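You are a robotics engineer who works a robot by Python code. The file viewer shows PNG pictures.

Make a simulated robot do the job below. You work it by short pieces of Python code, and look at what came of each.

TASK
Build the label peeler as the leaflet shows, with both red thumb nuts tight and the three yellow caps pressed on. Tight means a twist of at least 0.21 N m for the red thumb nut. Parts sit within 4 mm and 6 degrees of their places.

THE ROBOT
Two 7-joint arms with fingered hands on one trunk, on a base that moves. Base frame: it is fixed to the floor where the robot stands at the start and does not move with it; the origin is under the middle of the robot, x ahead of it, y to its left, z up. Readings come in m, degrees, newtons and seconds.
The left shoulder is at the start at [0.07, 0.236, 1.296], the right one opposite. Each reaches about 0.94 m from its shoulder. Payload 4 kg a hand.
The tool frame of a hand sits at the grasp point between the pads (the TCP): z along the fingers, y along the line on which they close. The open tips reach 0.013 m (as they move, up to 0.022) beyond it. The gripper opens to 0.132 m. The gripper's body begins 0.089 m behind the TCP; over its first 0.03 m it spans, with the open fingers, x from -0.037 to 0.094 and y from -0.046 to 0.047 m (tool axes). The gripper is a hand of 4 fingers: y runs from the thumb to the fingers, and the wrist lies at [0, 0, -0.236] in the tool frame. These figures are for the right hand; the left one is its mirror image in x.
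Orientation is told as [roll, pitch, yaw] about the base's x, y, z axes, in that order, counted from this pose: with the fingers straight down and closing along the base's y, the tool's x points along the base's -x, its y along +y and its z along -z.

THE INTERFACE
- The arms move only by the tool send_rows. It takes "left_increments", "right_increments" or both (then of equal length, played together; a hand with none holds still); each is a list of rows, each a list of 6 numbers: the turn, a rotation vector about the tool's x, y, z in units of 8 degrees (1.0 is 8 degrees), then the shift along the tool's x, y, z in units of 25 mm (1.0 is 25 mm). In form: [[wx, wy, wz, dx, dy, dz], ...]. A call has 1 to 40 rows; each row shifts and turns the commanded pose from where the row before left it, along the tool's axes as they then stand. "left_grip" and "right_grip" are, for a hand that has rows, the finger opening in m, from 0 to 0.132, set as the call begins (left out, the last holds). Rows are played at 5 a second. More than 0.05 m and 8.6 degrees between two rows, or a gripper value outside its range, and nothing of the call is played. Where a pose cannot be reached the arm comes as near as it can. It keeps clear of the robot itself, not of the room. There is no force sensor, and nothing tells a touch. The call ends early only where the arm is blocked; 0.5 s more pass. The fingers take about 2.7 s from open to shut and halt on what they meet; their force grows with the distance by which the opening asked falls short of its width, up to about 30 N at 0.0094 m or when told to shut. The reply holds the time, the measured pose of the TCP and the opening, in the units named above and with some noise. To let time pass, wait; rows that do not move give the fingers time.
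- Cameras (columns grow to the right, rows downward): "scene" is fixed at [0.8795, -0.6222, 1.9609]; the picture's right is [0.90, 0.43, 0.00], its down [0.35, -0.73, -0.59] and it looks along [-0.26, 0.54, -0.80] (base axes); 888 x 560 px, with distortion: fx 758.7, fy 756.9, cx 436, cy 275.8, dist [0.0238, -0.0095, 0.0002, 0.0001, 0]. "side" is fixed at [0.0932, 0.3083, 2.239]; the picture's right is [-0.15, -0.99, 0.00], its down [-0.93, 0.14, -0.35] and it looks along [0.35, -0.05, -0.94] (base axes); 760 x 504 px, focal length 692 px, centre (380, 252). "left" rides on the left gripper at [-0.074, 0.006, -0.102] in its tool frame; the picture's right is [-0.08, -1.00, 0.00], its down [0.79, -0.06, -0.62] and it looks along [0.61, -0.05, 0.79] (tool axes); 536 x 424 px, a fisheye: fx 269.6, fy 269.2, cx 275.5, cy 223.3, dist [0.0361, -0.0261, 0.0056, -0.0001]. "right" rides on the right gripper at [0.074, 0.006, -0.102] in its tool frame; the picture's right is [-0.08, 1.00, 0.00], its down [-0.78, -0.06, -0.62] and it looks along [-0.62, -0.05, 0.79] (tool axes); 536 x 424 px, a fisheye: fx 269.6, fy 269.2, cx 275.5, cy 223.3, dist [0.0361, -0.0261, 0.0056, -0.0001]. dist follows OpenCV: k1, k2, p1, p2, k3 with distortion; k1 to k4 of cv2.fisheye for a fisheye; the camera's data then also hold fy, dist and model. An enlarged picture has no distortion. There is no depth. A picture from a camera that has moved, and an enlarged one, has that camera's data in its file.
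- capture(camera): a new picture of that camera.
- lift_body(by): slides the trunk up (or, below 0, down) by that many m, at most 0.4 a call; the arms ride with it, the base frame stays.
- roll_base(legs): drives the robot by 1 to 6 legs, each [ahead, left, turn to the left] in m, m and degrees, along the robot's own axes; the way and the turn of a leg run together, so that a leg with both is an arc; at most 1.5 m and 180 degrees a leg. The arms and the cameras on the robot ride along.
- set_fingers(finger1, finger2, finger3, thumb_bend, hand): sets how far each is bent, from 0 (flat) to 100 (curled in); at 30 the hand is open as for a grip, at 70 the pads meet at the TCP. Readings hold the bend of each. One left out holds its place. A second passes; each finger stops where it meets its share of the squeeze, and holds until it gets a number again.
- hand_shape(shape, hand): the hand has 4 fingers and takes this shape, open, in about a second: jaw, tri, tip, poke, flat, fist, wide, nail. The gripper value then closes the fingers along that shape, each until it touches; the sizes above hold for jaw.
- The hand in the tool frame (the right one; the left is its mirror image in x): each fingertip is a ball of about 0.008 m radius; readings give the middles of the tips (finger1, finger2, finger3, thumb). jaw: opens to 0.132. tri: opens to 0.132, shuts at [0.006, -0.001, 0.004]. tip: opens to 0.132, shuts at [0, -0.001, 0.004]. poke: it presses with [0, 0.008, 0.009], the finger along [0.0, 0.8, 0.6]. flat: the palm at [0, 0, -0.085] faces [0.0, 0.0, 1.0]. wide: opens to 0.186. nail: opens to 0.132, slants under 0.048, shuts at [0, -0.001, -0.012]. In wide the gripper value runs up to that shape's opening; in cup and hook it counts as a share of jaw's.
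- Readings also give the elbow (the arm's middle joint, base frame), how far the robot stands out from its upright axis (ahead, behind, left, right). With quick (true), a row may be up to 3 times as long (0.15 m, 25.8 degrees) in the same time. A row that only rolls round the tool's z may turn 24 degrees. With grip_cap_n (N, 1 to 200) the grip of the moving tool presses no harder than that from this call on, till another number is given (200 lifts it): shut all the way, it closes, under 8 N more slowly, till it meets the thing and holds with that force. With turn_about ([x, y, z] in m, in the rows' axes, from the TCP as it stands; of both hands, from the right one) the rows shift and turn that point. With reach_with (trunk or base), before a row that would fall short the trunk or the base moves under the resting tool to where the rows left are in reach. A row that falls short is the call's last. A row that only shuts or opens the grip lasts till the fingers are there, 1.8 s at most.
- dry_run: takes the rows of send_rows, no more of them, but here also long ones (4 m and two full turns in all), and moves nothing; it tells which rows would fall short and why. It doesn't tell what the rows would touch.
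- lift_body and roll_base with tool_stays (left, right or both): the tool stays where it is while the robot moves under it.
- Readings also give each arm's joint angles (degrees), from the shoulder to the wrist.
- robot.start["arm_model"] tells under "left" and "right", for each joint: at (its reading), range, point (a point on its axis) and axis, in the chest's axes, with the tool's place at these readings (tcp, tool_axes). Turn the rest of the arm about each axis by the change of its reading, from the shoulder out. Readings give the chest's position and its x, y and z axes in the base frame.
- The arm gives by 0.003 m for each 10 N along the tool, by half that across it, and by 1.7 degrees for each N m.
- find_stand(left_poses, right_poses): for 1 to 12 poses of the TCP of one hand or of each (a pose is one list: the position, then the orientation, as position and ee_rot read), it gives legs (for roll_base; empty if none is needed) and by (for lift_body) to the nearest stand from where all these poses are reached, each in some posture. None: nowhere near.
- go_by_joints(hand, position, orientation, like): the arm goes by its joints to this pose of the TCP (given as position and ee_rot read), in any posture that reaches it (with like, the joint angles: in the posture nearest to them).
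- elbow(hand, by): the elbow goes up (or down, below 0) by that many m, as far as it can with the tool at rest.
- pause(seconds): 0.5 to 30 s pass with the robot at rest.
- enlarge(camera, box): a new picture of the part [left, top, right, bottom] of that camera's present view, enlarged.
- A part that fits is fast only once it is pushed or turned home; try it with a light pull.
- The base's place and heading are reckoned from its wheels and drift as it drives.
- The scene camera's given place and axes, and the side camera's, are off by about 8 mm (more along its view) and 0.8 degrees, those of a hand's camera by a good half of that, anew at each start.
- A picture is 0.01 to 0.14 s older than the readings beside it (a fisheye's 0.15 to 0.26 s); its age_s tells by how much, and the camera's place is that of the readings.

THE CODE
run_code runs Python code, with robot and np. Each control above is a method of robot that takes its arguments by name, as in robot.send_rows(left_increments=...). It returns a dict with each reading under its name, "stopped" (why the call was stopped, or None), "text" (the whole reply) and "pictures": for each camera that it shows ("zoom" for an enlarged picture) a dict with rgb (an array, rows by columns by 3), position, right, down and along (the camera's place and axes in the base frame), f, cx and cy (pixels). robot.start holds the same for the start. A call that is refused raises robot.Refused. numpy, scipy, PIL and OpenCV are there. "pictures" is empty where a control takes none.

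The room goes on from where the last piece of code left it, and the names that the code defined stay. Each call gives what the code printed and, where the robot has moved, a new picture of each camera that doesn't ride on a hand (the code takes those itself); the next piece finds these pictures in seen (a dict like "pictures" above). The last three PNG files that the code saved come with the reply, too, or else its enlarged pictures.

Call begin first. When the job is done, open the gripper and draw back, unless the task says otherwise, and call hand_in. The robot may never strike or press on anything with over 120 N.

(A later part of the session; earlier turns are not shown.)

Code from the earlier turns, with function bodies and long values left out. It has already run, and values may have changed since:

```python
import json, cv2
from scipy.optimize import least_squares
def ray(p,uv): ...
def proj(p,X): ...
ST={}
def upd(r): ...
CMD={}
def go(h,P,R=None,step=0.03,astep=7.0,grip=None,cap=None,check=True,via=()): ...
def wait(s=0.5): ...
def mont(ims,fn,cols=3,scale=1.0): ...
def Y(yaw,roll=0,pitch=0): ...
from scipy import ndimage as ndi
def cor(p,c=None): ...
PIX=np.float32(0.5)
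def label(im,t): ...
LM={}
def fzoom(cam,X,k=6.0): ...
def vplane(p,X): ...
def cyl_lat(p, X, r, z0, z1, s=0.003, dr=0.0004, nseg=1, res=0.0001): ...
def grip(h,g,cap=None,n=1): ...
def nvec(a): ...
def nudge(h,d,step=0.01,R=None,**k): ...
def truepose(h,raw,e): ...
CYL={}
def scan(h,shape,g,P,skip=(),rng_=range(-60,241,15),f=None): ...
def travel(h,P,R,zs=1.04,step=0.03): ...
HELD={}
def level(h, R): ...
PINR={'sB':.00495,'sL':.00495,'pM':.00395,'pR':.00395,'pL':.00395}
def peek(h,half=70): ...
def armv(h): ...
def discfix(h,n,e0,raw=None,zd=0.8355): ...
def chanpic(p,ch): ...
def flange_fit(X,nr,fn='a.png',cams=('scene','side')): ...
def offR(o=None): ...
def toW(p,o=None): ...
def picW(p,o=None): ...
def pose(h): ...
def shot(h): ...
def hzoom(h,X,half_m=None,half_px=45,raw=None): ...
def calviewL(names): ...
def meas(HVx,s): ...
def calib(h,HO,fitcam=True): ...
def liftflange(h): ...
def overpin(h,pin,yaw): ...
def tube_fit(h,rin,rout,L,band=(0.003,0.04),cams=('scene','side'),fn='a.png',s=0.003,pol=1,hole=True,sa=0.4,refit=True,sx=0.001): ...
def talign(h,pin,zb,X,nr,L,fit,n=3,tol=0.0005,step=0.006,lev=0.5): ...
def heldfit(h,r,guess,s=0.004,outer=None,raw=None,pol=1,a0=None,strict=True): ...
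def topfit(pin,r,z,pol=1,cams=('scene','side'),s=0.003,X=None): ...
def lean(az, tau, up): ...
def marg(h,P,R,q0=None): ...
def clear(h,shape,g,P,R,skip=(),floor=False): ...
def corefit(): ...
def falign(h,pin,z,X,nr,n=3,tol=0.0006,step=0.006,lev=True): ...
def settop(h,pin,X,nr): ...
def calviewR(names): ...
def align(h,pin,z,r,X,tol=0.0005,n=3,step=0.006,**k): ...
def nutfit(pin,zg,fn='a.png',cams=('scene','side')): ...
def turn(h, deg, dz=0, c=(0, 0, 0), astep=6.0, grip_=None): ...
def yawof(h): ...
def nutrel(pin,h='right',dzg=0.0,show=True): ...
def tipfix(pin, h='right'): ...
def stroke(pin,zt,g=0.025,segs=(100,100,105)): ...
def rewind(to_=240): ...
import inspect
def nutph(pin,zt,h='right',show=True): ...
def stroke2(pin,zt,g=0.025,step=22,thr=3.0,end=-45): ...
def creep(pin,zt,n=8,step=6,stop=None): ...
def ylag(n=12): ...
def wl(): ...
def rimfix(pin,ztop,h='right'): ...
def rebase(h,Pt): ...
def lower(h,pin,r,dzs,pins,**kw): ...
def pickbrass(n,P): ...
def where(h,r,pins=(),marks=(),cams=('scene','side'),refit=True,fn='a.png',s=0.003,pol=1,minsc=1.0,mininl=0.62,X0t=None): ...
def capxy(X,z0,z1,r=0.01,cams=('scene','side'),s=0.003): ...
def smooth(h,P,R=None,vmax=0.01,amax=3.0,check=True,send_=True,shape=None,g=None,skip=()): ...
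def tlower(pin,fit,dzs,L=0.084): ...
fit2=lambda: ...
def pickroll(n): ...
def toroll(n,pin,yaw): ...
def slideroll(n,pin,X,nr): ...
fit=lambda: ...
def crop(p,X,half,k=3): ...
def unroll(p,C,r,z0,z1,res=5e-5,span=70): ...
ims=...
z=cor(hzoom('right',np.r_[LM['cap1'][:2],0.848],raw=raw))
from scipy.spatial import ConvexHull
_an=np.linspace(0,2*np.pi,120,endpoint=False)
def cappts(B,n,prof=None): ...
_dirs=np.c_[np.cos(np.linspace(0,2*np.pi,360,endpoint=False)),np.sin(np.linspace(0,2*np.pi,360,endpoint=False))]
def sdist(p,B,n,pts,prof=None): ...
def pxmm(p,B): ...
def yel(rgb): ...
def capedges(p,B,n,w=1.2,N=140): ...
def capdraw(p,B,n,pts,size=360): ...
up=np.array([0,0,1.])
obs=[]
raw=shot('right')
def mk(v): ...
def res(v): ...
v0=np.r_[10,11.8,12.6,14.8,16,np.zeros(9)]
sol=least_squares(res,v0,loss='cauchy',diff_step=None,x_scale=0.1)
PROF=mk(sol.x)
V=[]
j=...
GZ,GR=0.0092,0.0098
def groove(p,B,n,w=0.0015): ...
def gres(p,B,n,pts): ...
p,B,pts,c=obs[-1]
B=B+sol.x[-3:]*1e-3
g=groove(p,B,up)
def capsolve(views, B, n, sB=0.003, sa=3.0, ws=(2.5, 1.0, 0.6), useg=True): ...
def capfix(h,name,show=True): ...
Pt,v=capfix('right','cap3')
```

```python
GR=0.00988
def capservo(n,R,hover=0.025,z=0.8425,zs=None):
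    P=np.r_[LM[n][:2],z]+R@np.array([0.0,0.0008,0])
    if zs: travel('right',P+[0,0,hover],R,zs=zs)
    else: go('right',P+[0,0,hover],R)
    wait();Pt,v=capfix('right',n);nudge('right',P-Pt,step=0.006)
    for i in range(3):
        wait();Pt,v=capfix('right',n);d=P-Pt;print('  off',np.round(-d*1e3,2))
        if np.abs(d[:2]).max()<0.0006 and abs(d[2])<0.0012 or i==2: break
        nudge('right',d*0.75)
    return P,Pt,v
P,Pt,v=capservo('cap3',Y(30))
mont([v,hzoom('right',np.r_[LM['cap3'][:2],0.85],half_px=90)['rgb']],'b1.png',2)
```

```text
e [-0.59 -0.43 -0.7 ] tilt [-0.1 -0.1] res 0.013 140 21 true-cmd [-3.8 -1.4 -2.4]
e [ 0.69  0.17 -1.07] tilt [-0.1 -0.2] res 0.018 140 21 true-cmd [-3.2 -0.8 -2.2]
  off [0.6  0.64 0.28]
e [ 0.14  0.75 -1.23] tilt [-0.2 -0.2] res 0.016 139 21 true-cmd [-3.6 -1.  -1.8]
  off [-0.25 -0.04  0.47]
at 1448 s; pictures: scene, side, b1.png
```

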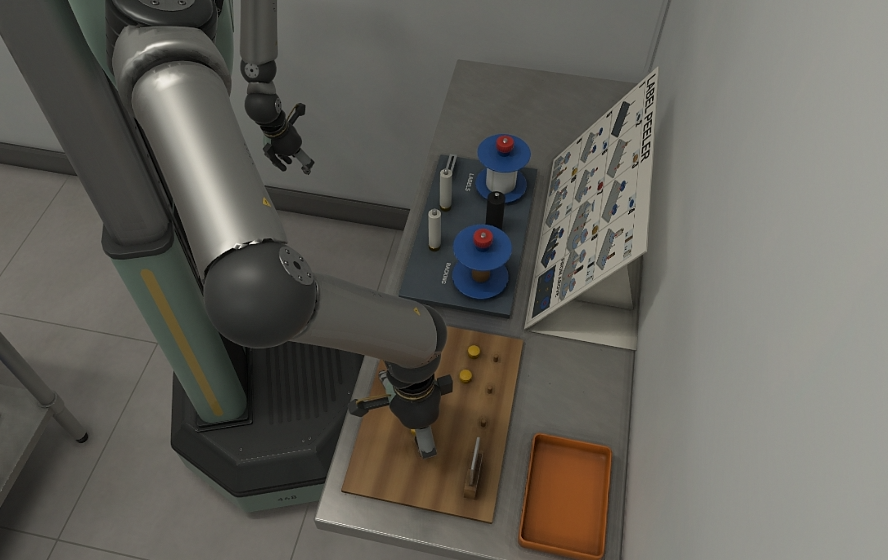

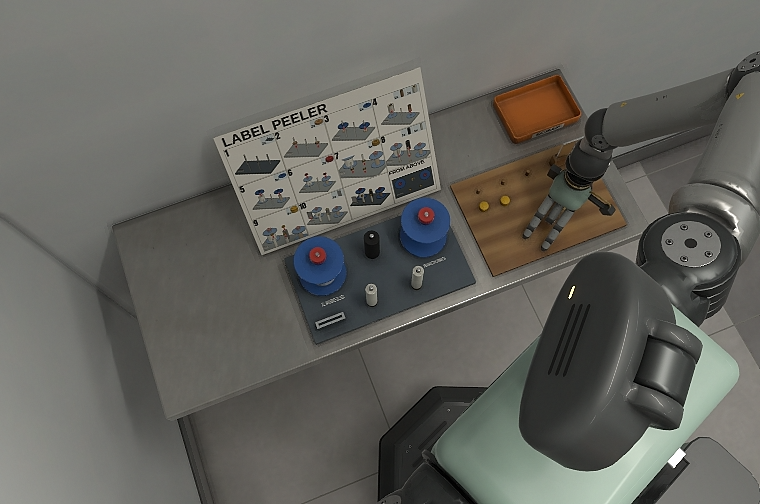

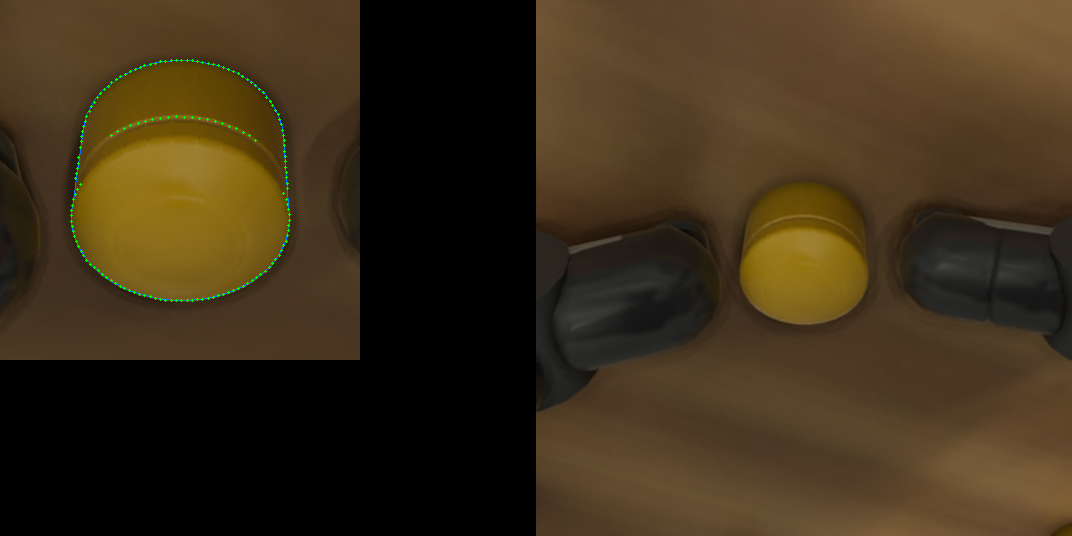

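```python
def capheld(h='right',raw=None,ws=(2.5,1.0,0.6),show=True):
    raw=raw or shot(h);P,R=truepose(h,raw,0);B0=P+R@HELD[h][0];n0=R@HELD[h][1];z=cor(hzoom(h,B0+n0*0.007,raw=raw))
    B,n,E,m=capsolve([z],B0,n0,sB=0.002,sa=4.0,ws=ws);HELD[h]=(R.T@(B-P),R.T@n)
    if show: print('cap base at',np.round(HELD[h][0]*1e3,2),'tilt tool',np.round(np.degrees(HELD[h][1][:2]),1),'world',np.round(np.degrees(n[:2]),1),'res %.3f'%m,len(E[0][1]),len(E[0][2]),'gap',ST[h+'_finger_gap'])
    return capdraw(z,B,n,np.r_[E[0][1],E[0][2]]),m,len(E[0][1])
def cappick(n,P,Pt,g=0.012):
    d=P-Pt;nudge('right',[d[0]*.5,d[1]*.5,0.8368-Pt[2]],step=0.002);wait();Pt,v=capfix('right',n);print(Pt,ST['right_fingertips'])
    grip('right',g,n=3);wait();print(ST['right_finger_gap'],ST['right_fingertips'])
    HELD['right']=(np.array([0,-0.001,Pt[2]-0.8413]),np.array([0,0,-1.]));v0=capheld()[0]
    smooth('right',CMD['right'][0]+[0,0,0.012],vmax=0.003);wait();v1=capheld()[0]
    smooth('right',CMD['right'][0]+[0,0,0.025],vmax=0.005);wait();v2=capheld()[0];print(ST['right_fingertips'])
    mont([v0,v1,v2],'b1.png',3);CYL.pop(n,None)
cappick('cap3',P,Pt)
```

```text
e [-0.71  0.08 -1.27] tilt [-0.3 -0.1] res 0.019 136 21 true-cmd [-3.2 -0.4 -0.3]
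[ 0.6333 -0.173   0.8383] [[0.0231, 0.1017, -0.0117], [0.0, 0.0206, -0.0109], [-0.0234, 0.1027, -0.0131], [-0.0004, -0.0231, -0.0128]]
0.014 [[0.0229, 0.0982, -0.0076], [-0.0003, 0.0142, -0.0121], [-0.0233, 0.0985, -0.0081], [0.0001, -0.0165, -0.0136]]
cap base at [ 1.14 -1.22 -6.36] tilt tool [-1.9  5. ] world [-1.4  3.9] res 0.021 98 21 gap 0.014
cap base at [ 1.14 -1.73 -4.83] tilt tool [-1.4  2.3] world [-0.3  1.9] res 0.021 119 21 gap 0.0145
cap base at [ 1.06 -1.7  -4.74] tilt tool [-1.4  1.8] world [-0.1  1.9] res 0.036 115 21 gap 0.0145
[[0.0229, 0.0848, 0.0012], [0.0002, 0.0132, -0.0106], [-0.0232, 0.0774, 0.0043], [0.0004, -0.0175, -0.0138]]
at 1457 s; pictures: scene, side, b1.png
```

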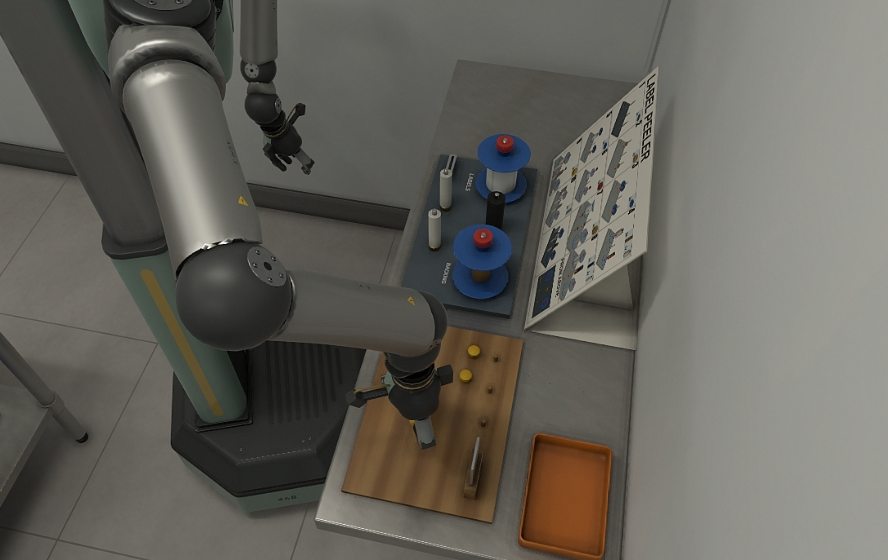

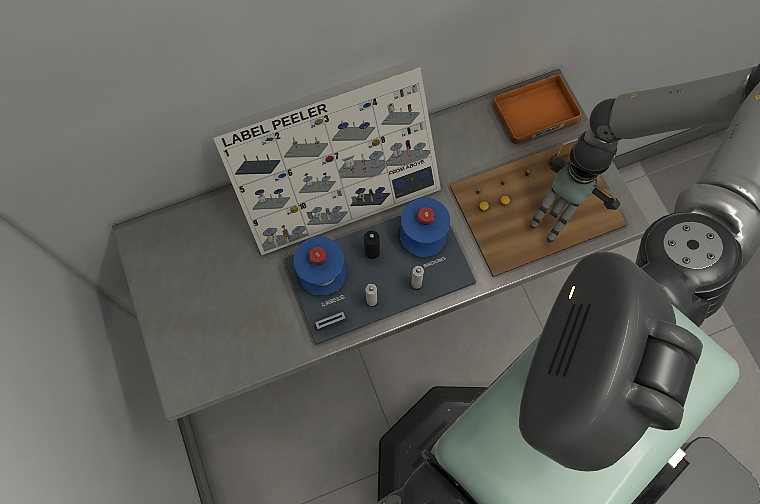

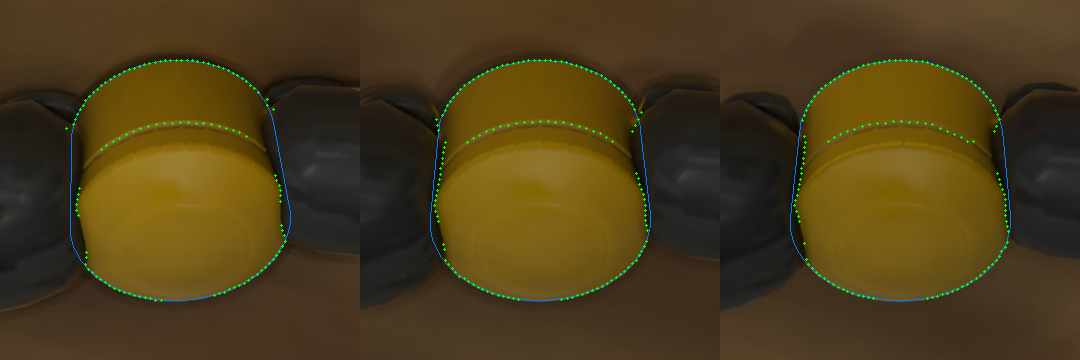

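```python
for pin,r in[('pM',0.016),('pL',0.011),('pR',0.011)]:
    c,v=capxy(LM[pin],0.915,0.937,r=r,s=0.002);print(pin,(c-LM[pin][:2])*1e3);LM['r'+pin]=np.r_[c,0.9435];PINR['r'+pin]=r-5e-5
    c,v=capxy(LM[pin],0.946,0.9505,r=0.004,s=0.001);print('  tip',(c-LM[pin][:2])*1e3)
_ce=capedges
def capedges(p,B,n,w=1.2,N=140):
    pts=_ce(p,B,n,w,N)
    if p.get('mask') is not None and len(pts):
        keep=np.ones(len(pts),bool);D=np.array([ray(p,q) for q in pts])
        for c,r in p['mask']:
            v=c-p['position'];keep&=np.linalg.norm(np.cross(D,v),axis=1)/np.linalg.norm(D,axis=1)>r
        pts=pts[keep]
    return pts
def fmask(h,P,R):
    T=np.array(ST[h+'_fingertips']);return [(P+R@T[1],0.0095),(P+R@T[3],0.011)]
def capheld(h='right',raw=None,ws=(2.5,1.0,0.6),show=True):
    raw=raw or shot(h);P,R=truepose(h,raw,0);B0=P+R@HELD[h][0];n0=R@HELD[h][1];z=cor(hzoom(h,B0+n0*0.007,raw=raw));z['mask']=fmask(h,P,R)
    B,n,E,m=capsolve([z],B0,n0,sB=0.002,sa=4.0,ws=ws);HELD[h]=(R.T@(B-P),R.T@n)
    if show: print('cap base at',np.round(HELD[h][0]*1e3,2),'tilt tool',np.round(np.degrees(HELD[h][1][:2]),1),'world',np.round(np.degrees(n[:2]),1),'res %.3f'%m,len(E[0][1]),len(E[0][2]),'gap',ST[h+'_finger_gap'])
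    return capdraw(z,B,n,np.r_[E[0][1],E[0][2]]),m,len(E[0][1])
v=capheld()[0];mont([v],'b1.png',1)
for pin in('pM','pL','pR'): scan('right','nail',0.027,np.r_[LM[pin][:2],0.941],skip=(pin,'rol'+pin[1]),rng_=range(100,160,10))
```

```text
scene [[-0.15, 15.95], [-0.18, 15.88]]
   side [[-0.46, 15.93], [-0.42, 15.98]]
pM [-0.3202  0.4808]
   scene [[0.7, 3.4], [0.1, 3.9]]
   side [[0.05, 4.05], [-0.05, 3.55]]
  tip [ 0.4341 -0.0512]
   scene [[-0.25, 11.05], [-0.3, 11.1]]
   side [[-0.45, 11.05], [-0.47, 11.02]]
pL [-0.5135  0.5146]
   scene [[0.05, 3.95], [0.0, 4.0]]
   side [[0.5, 3.4], [-0.55, 3.55]]
  tip [0.0173 0.0234]
   scene [[0.1, 11.0], [0.1, 11.0]]
   side [[-0.3, 11.0], [-0.3, 11.0]]
pR [-0.0365  0.3282]
   scene [[-0.05, 3.95], [0.1, 4.1]]
   side [[-0.5, 3.8], [-0.45, 3.45]]
  tip [-0.2289  0.5765]
cap base at [ 1.17 -1.66 -4.87] tilt tool [-1.6  1.3] world [0.4 1.6] res 0.019 69 21 gap 0.0145
100: 1.5 rolR | 110: -0.7 rolR | 120: 8.2 rolR | 130: -0.8 rolR | 140: -1.0 topB | 150: -1.0 topB
100: 28.2 topL | 110: 24.5 topL | 120: 22.5 topL | 130: 22.2 topL | 140: 23.6 topL | 150: 10.2 rolR
100: 25.6 topB | 110: 31.9 topB | 120: 38.6 topB | 130: 45.4 topB | 140: 50.1 topB | 150: 46.7 rolL
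at 1457 s; pictures: b1.png
```

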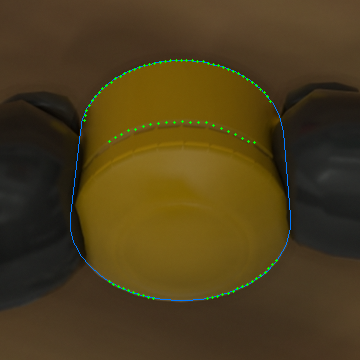

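```python
def capwhere(pins=(),cams=('scene','side'),fn='b1.png',h='right',ws=(3.0,1.0,0.5),tiltsig=1.2):
    raw=shot(h);v,m,ne=capheld(h,raw);vis=[cv2.resize(v,(300,300))]
    if m>0.06 or ne<25: mont(vis,'fail.png');raise RuntimeError('bad cap fit')
    P,R=truepose(h,raw,0);X0=P+R@HELD[h][0];nr=R@HELD[h][1];A=[];b=[];tags=[]
    dv=X0-raw['position'];dv/=np.linalg.norm(dv)
    for n,z0,z1 in pins:
        Q=np.r_[LM[n][:2],(z0+z1)/2];z=cor(hzoom(h,Q,raw=raw,half_m=0.022));ex,o,v=cyl_lat(z,LM[n],PINR[n],z0,z1,s=0.004,dr=0.0003,nseg=3)
        good=np.ptp(o[:,1])<3e-4;vis.append(label(cv2.resize(v,(300,300)),'%s %s'%(n,np.round(o[:,1]*1e3,2))))
        if good: A.append(np.r_[ex,np.cross(Q-X0,ex)*np.radians(1)*1e3,-ex@dv]/0.15);b.append(-np.median(o[:,1])*1e3/0.15);tags.append(n)
    A=np.array(A).reshape(-1,7);b=np.array(b);T=[cor(fzoom(c,X0)) for c in cams];x=np.zeros(7)
    # x: shift of the cap (mm), hand rotation error (deg), depth error of the in-hand fit (mm)
    def pr(x): return np.r_[(x[:3]-x[6]*dv)/1.3,x[3:6]/0.2,(x[6]-0.8)/0.8]
    if len(b): x=least_squares(lambda x:np.r_[pr(x),A@x-b],x).x
    for w in ws:
        B=X0+x[:3]*1e-3;E=[]
        for t in T:
            t['mask']=fmask(h,P+x[:3]*1e-3,R);E.append(capedges(t,B,nr,w=w))
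        s=least_squares(lambda x:np.concatenate([pr(x)*3,(A@x-b)*3]+[np.arcsinh(sdist(t,X0+x[:3]*1e-3,nr,e)/pxmm(t,X0)/0.12*(1 if w<2 else 0.3)) for t,e in zip(T,E) if len(e)>12]),x);x=s.x
    B=X0+x[:3]*1e-3
    for c,t,e in zip(cams,T,E):
        d=sdist(t,B,nr,e)/pxmm(t,B) if len(e) else np.zeros(1);vis.append(label(capdraw(t,B,nr,e,300),'%s %d %.2f'%(c,len(e),np.median(np.abs(d)))))
    print('  used',tags,[len(e) for e in E],'x',np.round(x,2),'chi',np.round(A@x-b,1))
    if fn: mont(vis,fn,6)
    return B,nr
pin='pL'
p=CMD['right'][0];smooth('right',np.r_[p[:2],0.93],vmax=0.008)
R=level('right',Y(135))
smooth('right',[0.53,0.03,0.985],level('right',Y(100)),vmax=0.01,shape='nail',g=0.015);wait();capheld()
R=level('right',Y(135))
smooth('right',LM[pin]+[0,0,0.035]-R@HELD['right'][0],R,vmax=0.01,shape='nail',g=0.015);wait();capheld()
R=level('right',Y(135))
smooth('right',LM[pin]+[0.003,0.001,0.011]-R@HELD['right'][0],R,vmax=0.005);wait()
pins=[('rpL',0.895,0.92),('rpM',0.88,0.92),('rpR',0.87,0.90)]
B,nr=capwhere(pins);print((B-LM[pin])*1e3)
mont([shot('right')],'b2.png',1,1.3)
```

```text
min clearance (68.9, 'topB')
cap base at [-0.41 -2.02 -2.17] tilt tool [-5.1  2.1] world [-1.8  2.5] res 0.017 43 21 gap 0.0145
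min clearance (34.7, 'pR')
cap base at [-0.36 -1.56 -1.46] tilt tool [-5.2  1.1] world [0.5 0.6] res 0.021 42 21 gap 0.0132
cap base at [-0.49 -1.61 -1.31] tilt tool [-5.1  1.1] world [ 0.2 -0.3] res 0.019 42 21 gap 0.0132
  used ['rpL', 'rpR'] [40, 43] x [-0.81 -0.96  1.45  0.07  0.12 -0.09 -0.46] chi [ 0.1 -0.4]
[-1.106  -1.9936 13.3868]
at 1475 s; pictures: scene, side, b1.png, b2.png
```

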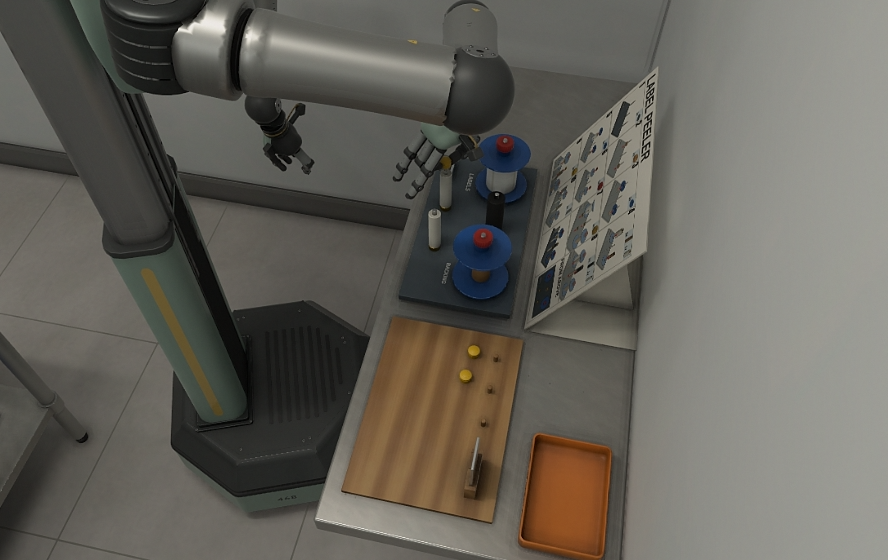

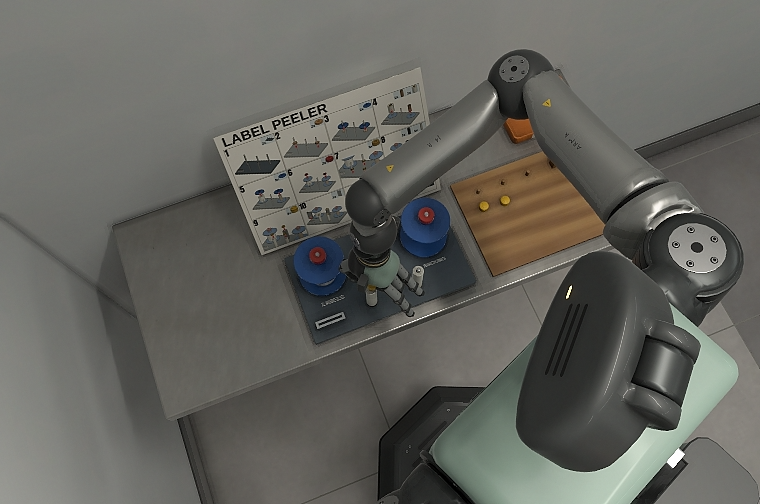

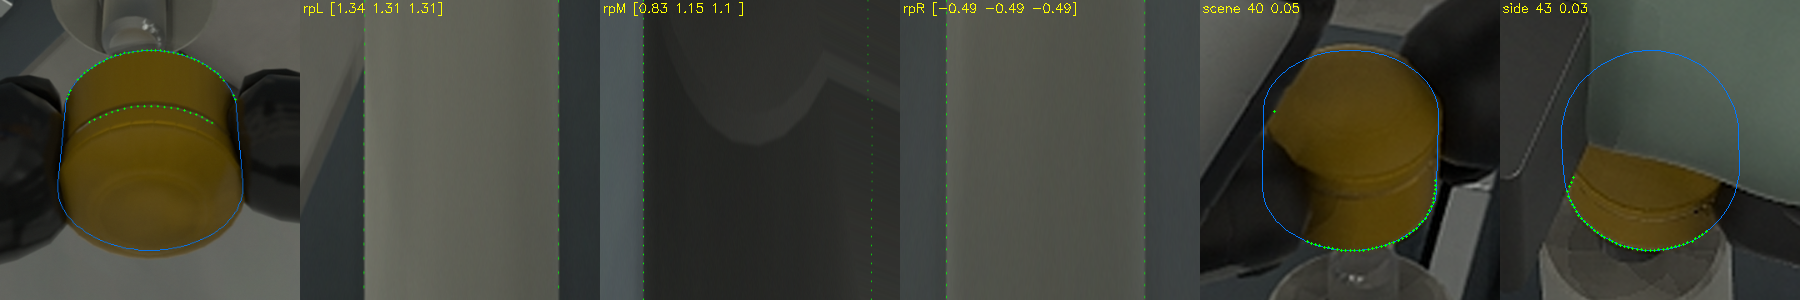

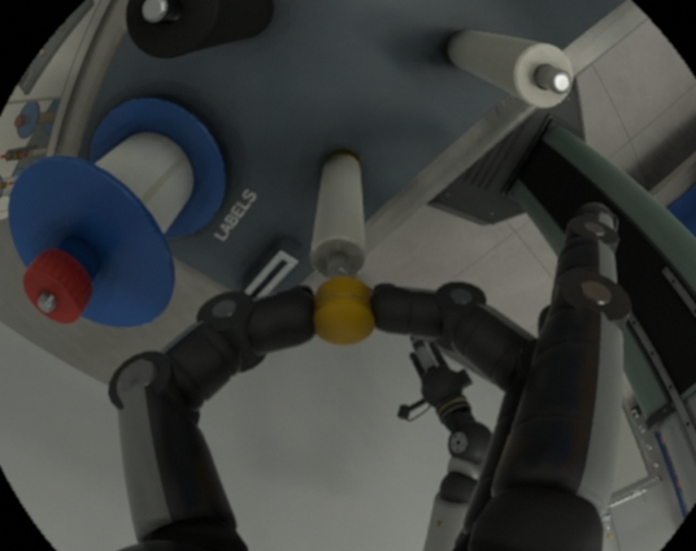

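```python
src=inspect.getsource(_ce).replace('def capedges','def _ce').replace('if yin<0.6 or yin-yout<0.13','if yin<0.3 or yin-yout<0.13 or (yin<0.6 and yout>0.25)');exec(src)
HELD['right']=(np.array([0.0008,-0.0016,-0.004]),np.array([-0.03,0.02,-1.]))
pins=[('rpL',0.895,0.92),('rpM',0.87,0.895),('rpR',0.87,0.90)]
B,nr=capwhere(pins);print((B-LM[pin])*1e3)
```

```text
cap base at [ 1.51 -1.32 -4.56] tilt tool [-3.3  1.4] world [ 1.6 -1.6] res 0.034 82 21 gap 0.0132
  used ['rpL', 'rpM', 'rpR'] [62, 37] x [-2.73  0.53 -1.44 -0.13 -0.08  0.13  2.11] chi [0.1 0.1 0.4]
[-1.2099 -1.9226 13.5449]
at 1475 s; pictures: b1.png
```

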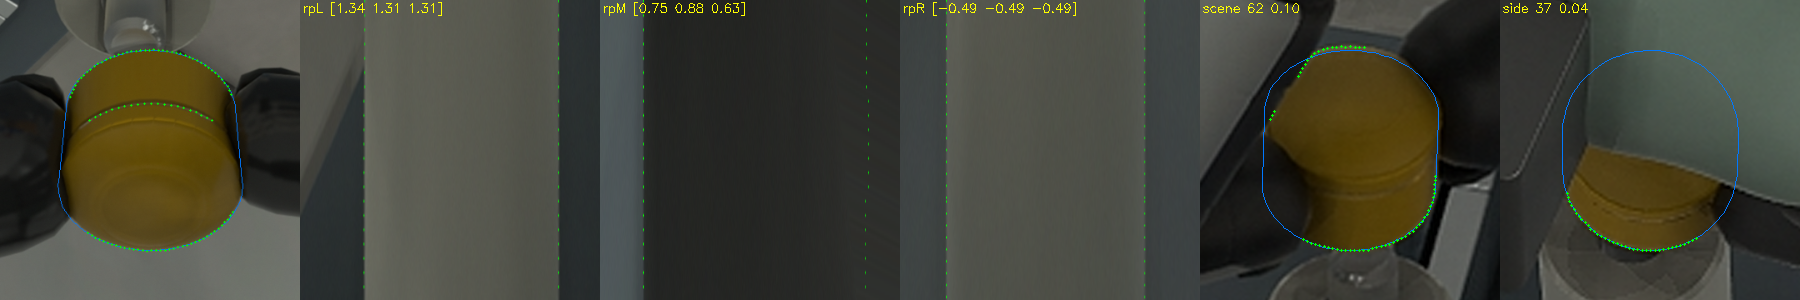

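```python
PROF0=PROF.copy();PROF=PROF0*1.012;GR*=1.012;GZ*=1.012
def capalign(pin,B,pins,dz=0.0015,n=4,tol=0.0004,lev=1.0):
    T=LM[pin]+[0,0,dz]
    for i in range(n):
        p,R=CMD['right'];R2=level('right',R) if np.degrees(np.linalg.norm((R@HELD['right'][1])[:2]))>lev else R
        d=T-B
        if np.linalg.norm(d[:2])<0.0012: d[:2]*=0.7
        smooth('right',p+R@HELD['right'][0]+d-R2@HELD['right'][0],R2,vmax=0.003,check=False);wait()
        B,nr=capwhere(pins);print('off',np.round((B-T)*1e3,2))
        if np.linalg.norm((B-T)[:2])<tol and abs((B-T)[2])<0.001: break
    return B,nr
B,nr=capalign(pin,B,pins)
```

```text
cap base at [ 0.71 -1.44 -3.56] tilt tool [-3.3  1.4] world [ 0.1 -0.4] res 0.036 82 21 gap 0.0132
  used ['rpL', 'rpR'] [73, 40] x [-2.   -0.06  0.33 -0.06  0.01  0.03  0.98] chi [0.2 0.1]
off [ 0.6  -0.05  0.69]
cap base at [ 0.65 -1.48 -3.44] tilt tool [-3.4  1.4] world [ 0.2 -0.4] res 0.037 82 21 gap 0.0132
  used ['rpL', 'rpR'] [73, 40] x [-0.64  0.54 -0.33 -0.02 -0.03  0.03  1.03] chi [-0.   0.1]
off [-0.    1.01 -0.37]
cap base at [ 0.67 -1.47 -3.45] tilt tool [-3.4  1.4] world [ 0.1 -0.4] res 0.038 82 21 gap 0.0132
  used ['rpL', 'rpR'] [73, 40] x [-1.58 -1.18 -0.31 -0.04 -0.03  0.04  1.02] chi [0.  0.1]
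off [ 0.38  0.2  -0.05]
cap base at [ 0.64 -1.43 -3.43] tilt tool [-3.3  1.2] world [ 0.3 -0.2] res 0.030 81 21 gap 0.0134
  used ['rpL', 'rpR'] [76, 40] x [-2.09 -1.   -1.1   0.01 -0.03  0.02  1.13] chi [-0.1  0.1]
off [-0.89 -0.17 -1.01]
at 1482 s; pictures: scene, side, b1.png
```

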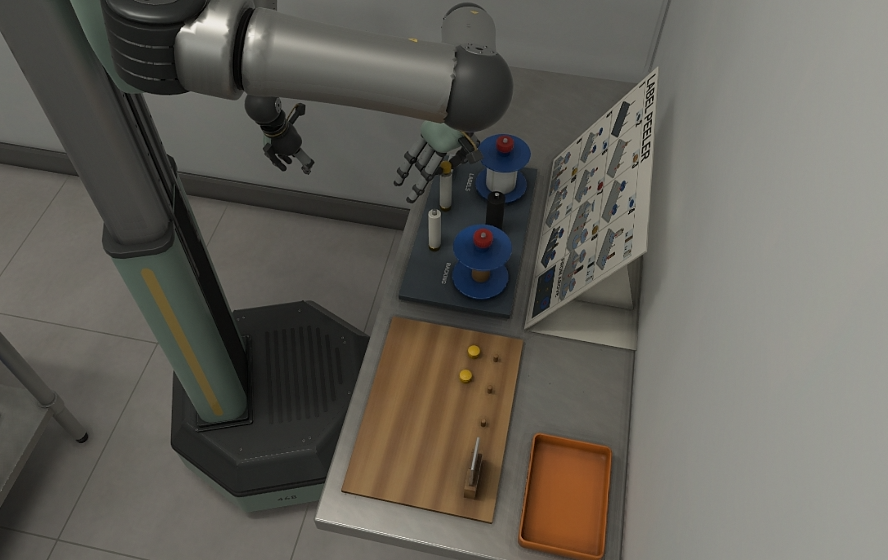

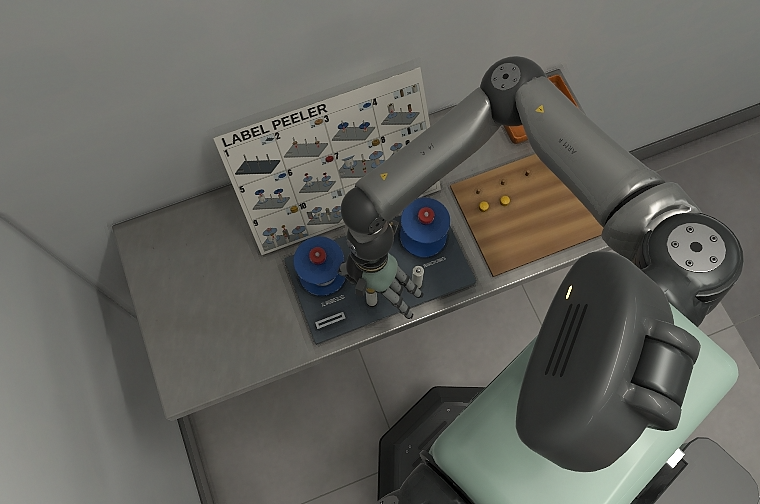

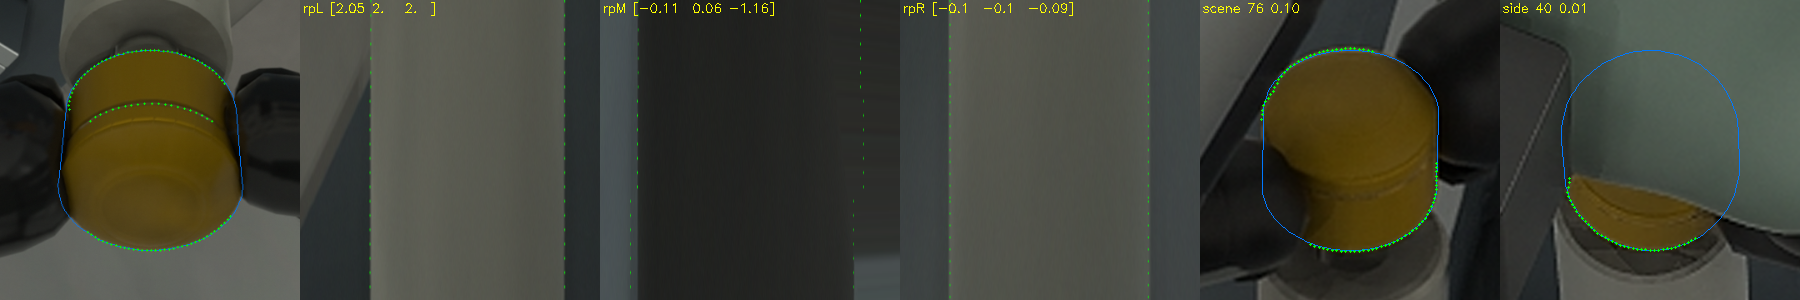

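```python
pins=[('rpL',0.895,0.92),('rpR',0.87,0.90)]
nudge('right',[0.0006,0.0001,0]);wait();B,nr=capwhere(pins);print(np.round((B-LM[pin])*1e3,2))
d=LM[pin]-B
nudge('right',[d[0]*0.4,d[1]*0.4,-0.002],step=0.001);wait();B,nr=capwhere(pins);print(np.round((B-LM[pin])*1e3,2),pose('right')[0]-CMD['right'][0])
```

```text
cap base at [ 0.63 -1.71 -3.73] tilt tool [-3.1  4.1] world [-1.  -2.8] res 0.039 83 21 gap 0.0138
  used ['rpL', 'rpR'] [76, 41] x [-2.2  -0.97 -0.82 -0.03 -0.02  0.03  1.16] chi [0.  0.1]
[ 0.49 -0.3   1.31]
cap base at [ 0.61 -1.7  -3.81] tilt tool [-2.9  3.3] world [-0.5 -2.2] res 0.042 82 21 gap 0.0138
  used ['rpL', 'rpR'] [76, 41] x [-1.11 -0.25 -0.98 -0.04 -0.01  0.03  1.11] chi [0.1 0.1]
[-0.09 -0.1  -0.12] [-0.004  -0.0031  0.0026]
at 1484 s; pictures: scene, side, b1.png
```

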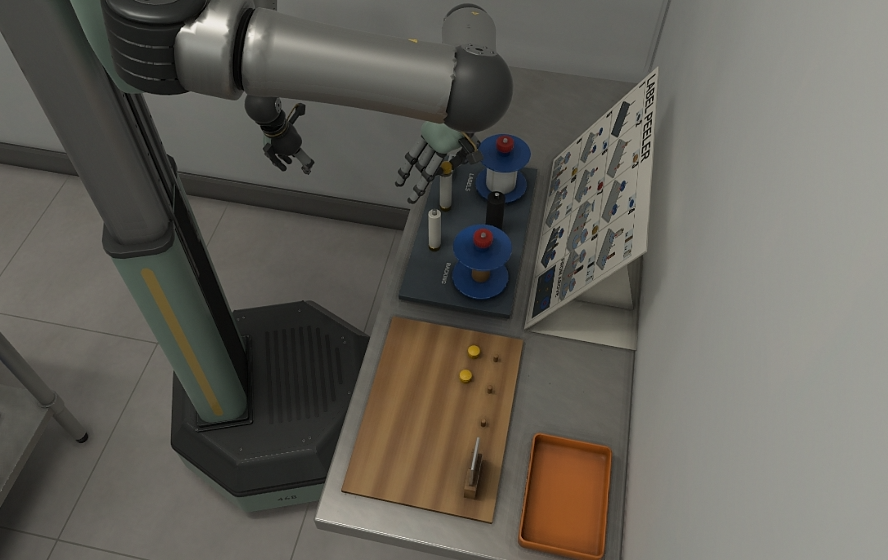

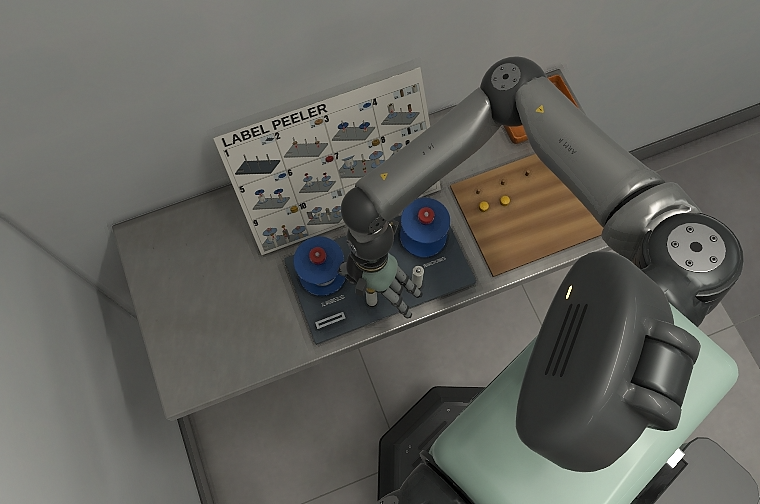

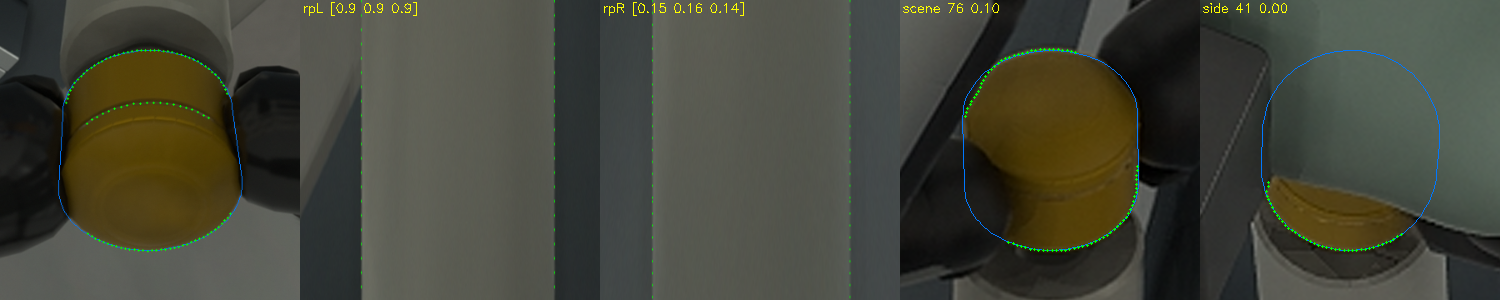

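```python
for i in range(3):
    nudge('right',[0,0,-0.002],step=0.001);wait();B,nr=capwhere(pins);print(np.round((B-LM[pin])*1e3,2),np.round((pose('right')[0]-CMD['right'][0])*1e3,1))
    if np.degrees(np.linalg.norm(nr[:2]))>6 or HELD['right'][0][2]<-0.005: break
```

```text
cap base at [ 0.63 -1.65 -3.85] tilt tool [-3.   3.1] world [-0.5 -1.9] res 0.040 83 21 gap 0.0138
  used ['rpL', 'rpR'] [76, 41] x [-1.06  0.15 -0.06  0.01 -0.05  0.02  0.96] chi [-0.2  0.1]
[ 0.34  0.38 -2.68] [-2.9 -1.6  1.3]
cap base at [ 0.39 -1.67 -3.85] tilt tool [-1.8  3.1] world [ 0.6 -2.6] res 0.042 81 21 gap 0.0138
  used ['rpL', 'rpR'] [76, 41] x [-1.07  0.2  -1.58  0.01 -0.01  0.    1.12] chi [-0.1  0. ]
[ 0.23 -0.14 -3.97] [-3.7 -1.1  2.6]
cap base at [ 0.71 -1.64 -4.01] tilt tool [-2.8  3.1] world [-0.3 -2. ] res 0.040 82 21 gap 0.0138
  used ['rpL', 'rpR'] [76, 40] x [-2.08  0.58 -0.48 -0.02 -0.05  0.05  1.41] chi [-0.1  0.2]
[-0.12 -0.   -6.01] [-3.6 -1.5  2.1]
at 1489 s; pictures: scene, side, b1.png
```

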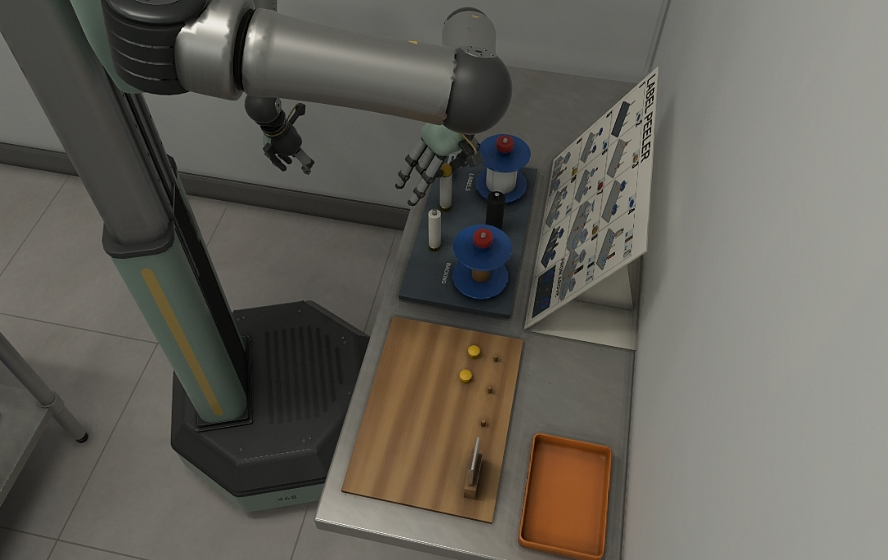

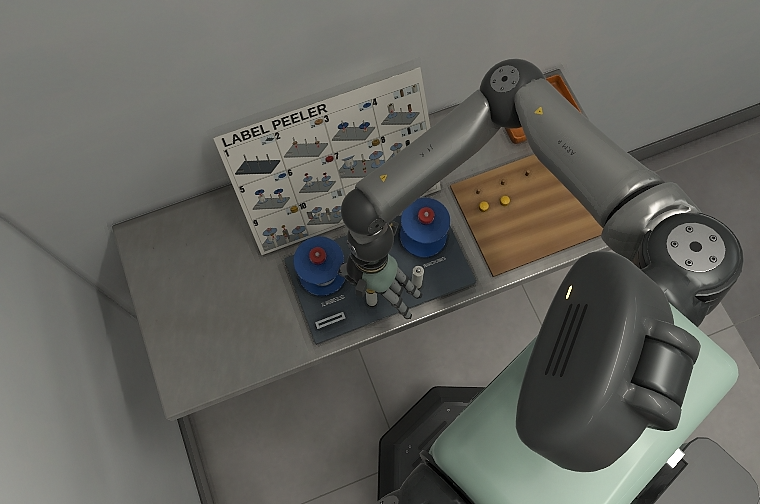

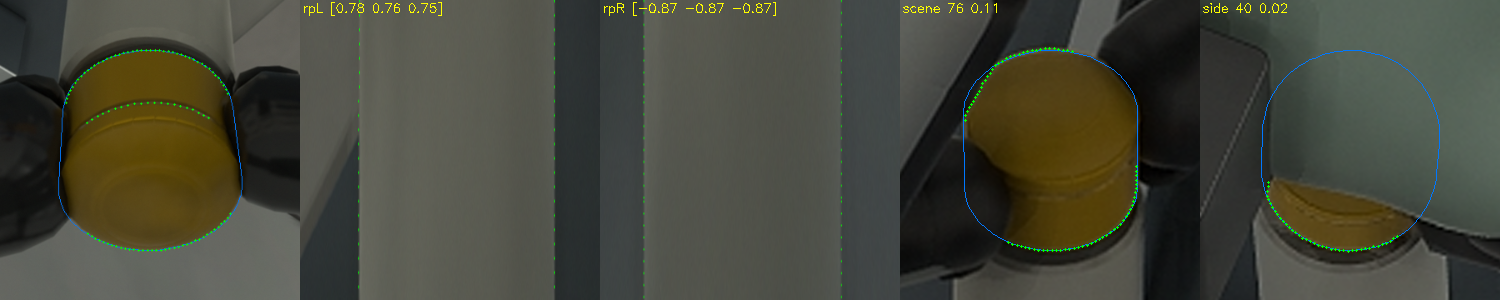

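```python
for i in range(2):
    nudge('right',[0,0,-0.0015],step=0.001);wait();B,nr=capwhere(pins);print(np.round((B-LM[pin])*1e3,2),np.round((pose('right')[0]-CMD['right'][0])*1e3,1))
    if np.degrees(np.linalg.norm(nr[:2]))>6 or HELD['right'][0][2]<-0.005: break
grip('right',0.03,n=2);wait();smooth('right',CMD['right'][0]+[0,0,0.05],vmax=0.008);wait()
def capon(pin,dz=-0.007,fn='b2.png',cams=('scene','side')):
    B0=LM[pin]+[0,0,dz];T=[cor(fzoom(c,B0+[0,0,.007])) for c in cams];B,n,E,m=capsolve(T,B0,up,sB=0.002,sa=2.0,useg=False)
    print(pin,'cap base',np.round((B-LM[pin])*1e3,2),'z %.4f'%B[2],'tilt',np.round(np.degrees(n[:2]),1),'res %.3f'%m,[len(e[1]) for e in E])
    V=[capdraw(p,B,n,e) for p,e,g in E]
    if fn: mont(V,fn)
    return B,V
B,V=capon(pin)
```

```text
cap base at [ 0.78 -1.68 -4.08] tilt tool [-2.9  3.2] world [-0.5 -2.2] res 0.037 78 21 gap 0.0138
  used ['rpL'] [76, 40] x [-1.99 -1.54 -0.62  0.01 -0.01 -0.    0.83] chi [-0.]
[-0.25  0.16 -7.04] [-4.3 -1.7  1.9]
cap base at [ 0.73 -1.68 -4.67] tilt tool [-3.2  2.3] world [-0.3 -1.3] res 0.034 74 21 gap 0.0141
  used ['rpL', 'rpR'] [70, 38] x [-0.91 -0.62 -0.56  0.07 -0.15  0.07  1.36] chi [-0.8  0.3]
[-0.1  -0.16 -7.54] [-4.4 -2.5  3.5]
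pL cap base [-0.38 -0.16 -8.62] z 0.9436 tilt [-0.2 -0.3] res 0.042 [140, 140]
at 1496 s; pictures: scene, side, b1.png, b2.png
```

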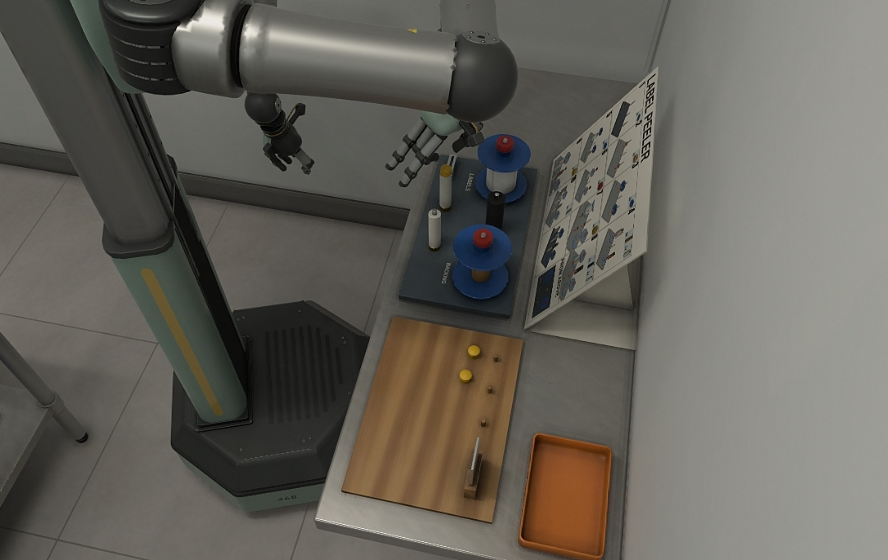

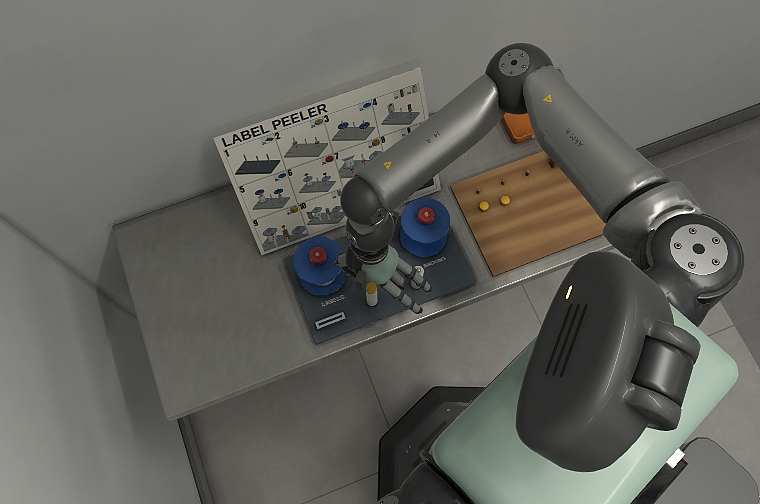

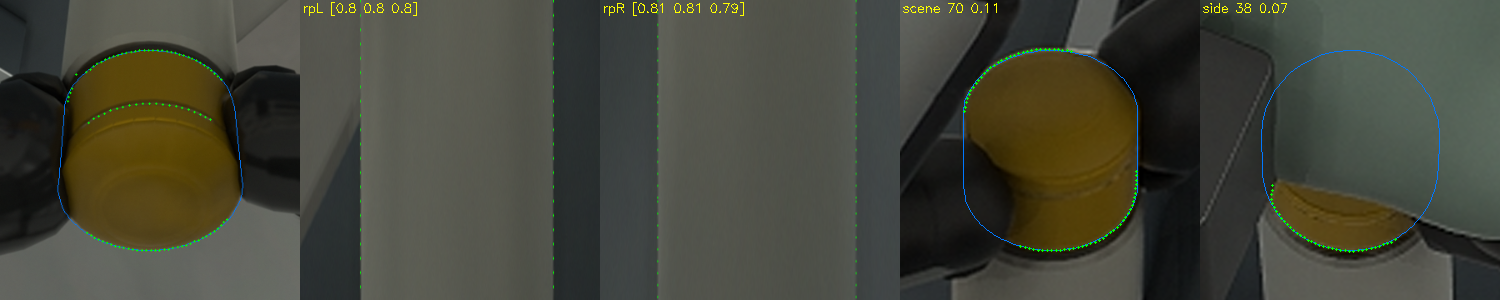

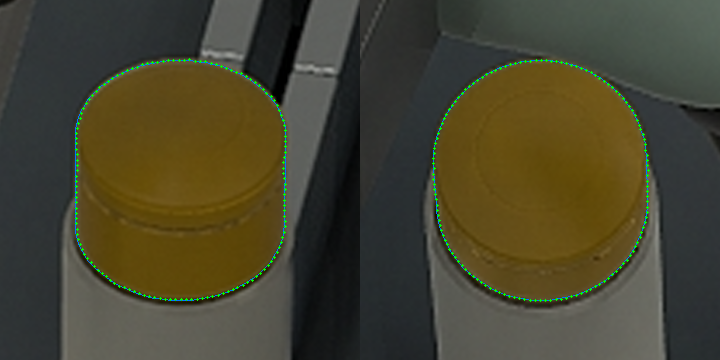

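```python
CYL['capL']=(LM['pL'][:2],0.01,0.9435,0.9605)
smooth('right',np.r_[CMD['right'][0][:2],1.0],Y(135),vmax=0.008);wait()
upd(robot.hand_shape(shape='tip',hand='right'));grip('right',0.0,n=3);wait();print(ST['right_finger_gap'],ST['right_fingertips'])
def capfix2(B0,h='right',show=True):
    raw=shot(h);z=cor(hzoom(h,B0+[0,0,.007],raw=raw));P0,R=truepose(h,raw,0);z['mask']=fmask(h,P0,R);B,n,E,m=capsolve([z],B0,up,sB=0.002,sa=1.0,ws=(3.5,1.5,0.6))
    P,R=truepose(h,raw,B0-B)
    if show: print('e',np.round((B0-B)*1e3,2),'tilt',np.round(np.degrees(n[:2]),1),'res %.3f'%m,len(E[0][1]),len(E[0][2]),'true-cmd',np.round((P-CMD[h][0])*1e3,1))
    return P,capdraw(z,B,n,np.r_[E[0][1],E[0][2]])
Bc=B.copy();Pt,v=capfix2(Bc)
T=np.r_[LM[pin][:2],Bc[2]+0.0165+0.0155+0.006]+CMD['right'][1]@np.array([0,0.001,0])
smooth('right',CMD['right'][0]+T-Pt,vmax=0.004);wait();Pt,v=capfix2(Bc);print((Pt-T)*1e3)
mont([v,hzoom('right',Bc+[0,0,0.016],half_px=70)['rgb'],crop(fzoom('scene',Bc+[0,0,0.016]),Bc+[0,0,0.016],130,2)],'b1.png',3)
```

```text
0.0 [[0.0231, 0.0909, -0.0025], [-0.0003, 0.0042, 0.006], [-0.0221, 0.0886, -0.0008], [0.0004, -0.0076, 0.0022]]
e [-0.95  0.21  0.43] tilt [-1.5  1.2] res 0.020 140 15 true-cmd [-4.3 -2.9  1.8]
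e [-1.39 -0.24  0.58] tilt [-1.7  1.5] res 0.018 89 21 true-cmd [-4.3 -3.3  1.6]
[-0.035  -0.377  -0.2003]
at 1508 s; pictures: scene, side, b1.png
```

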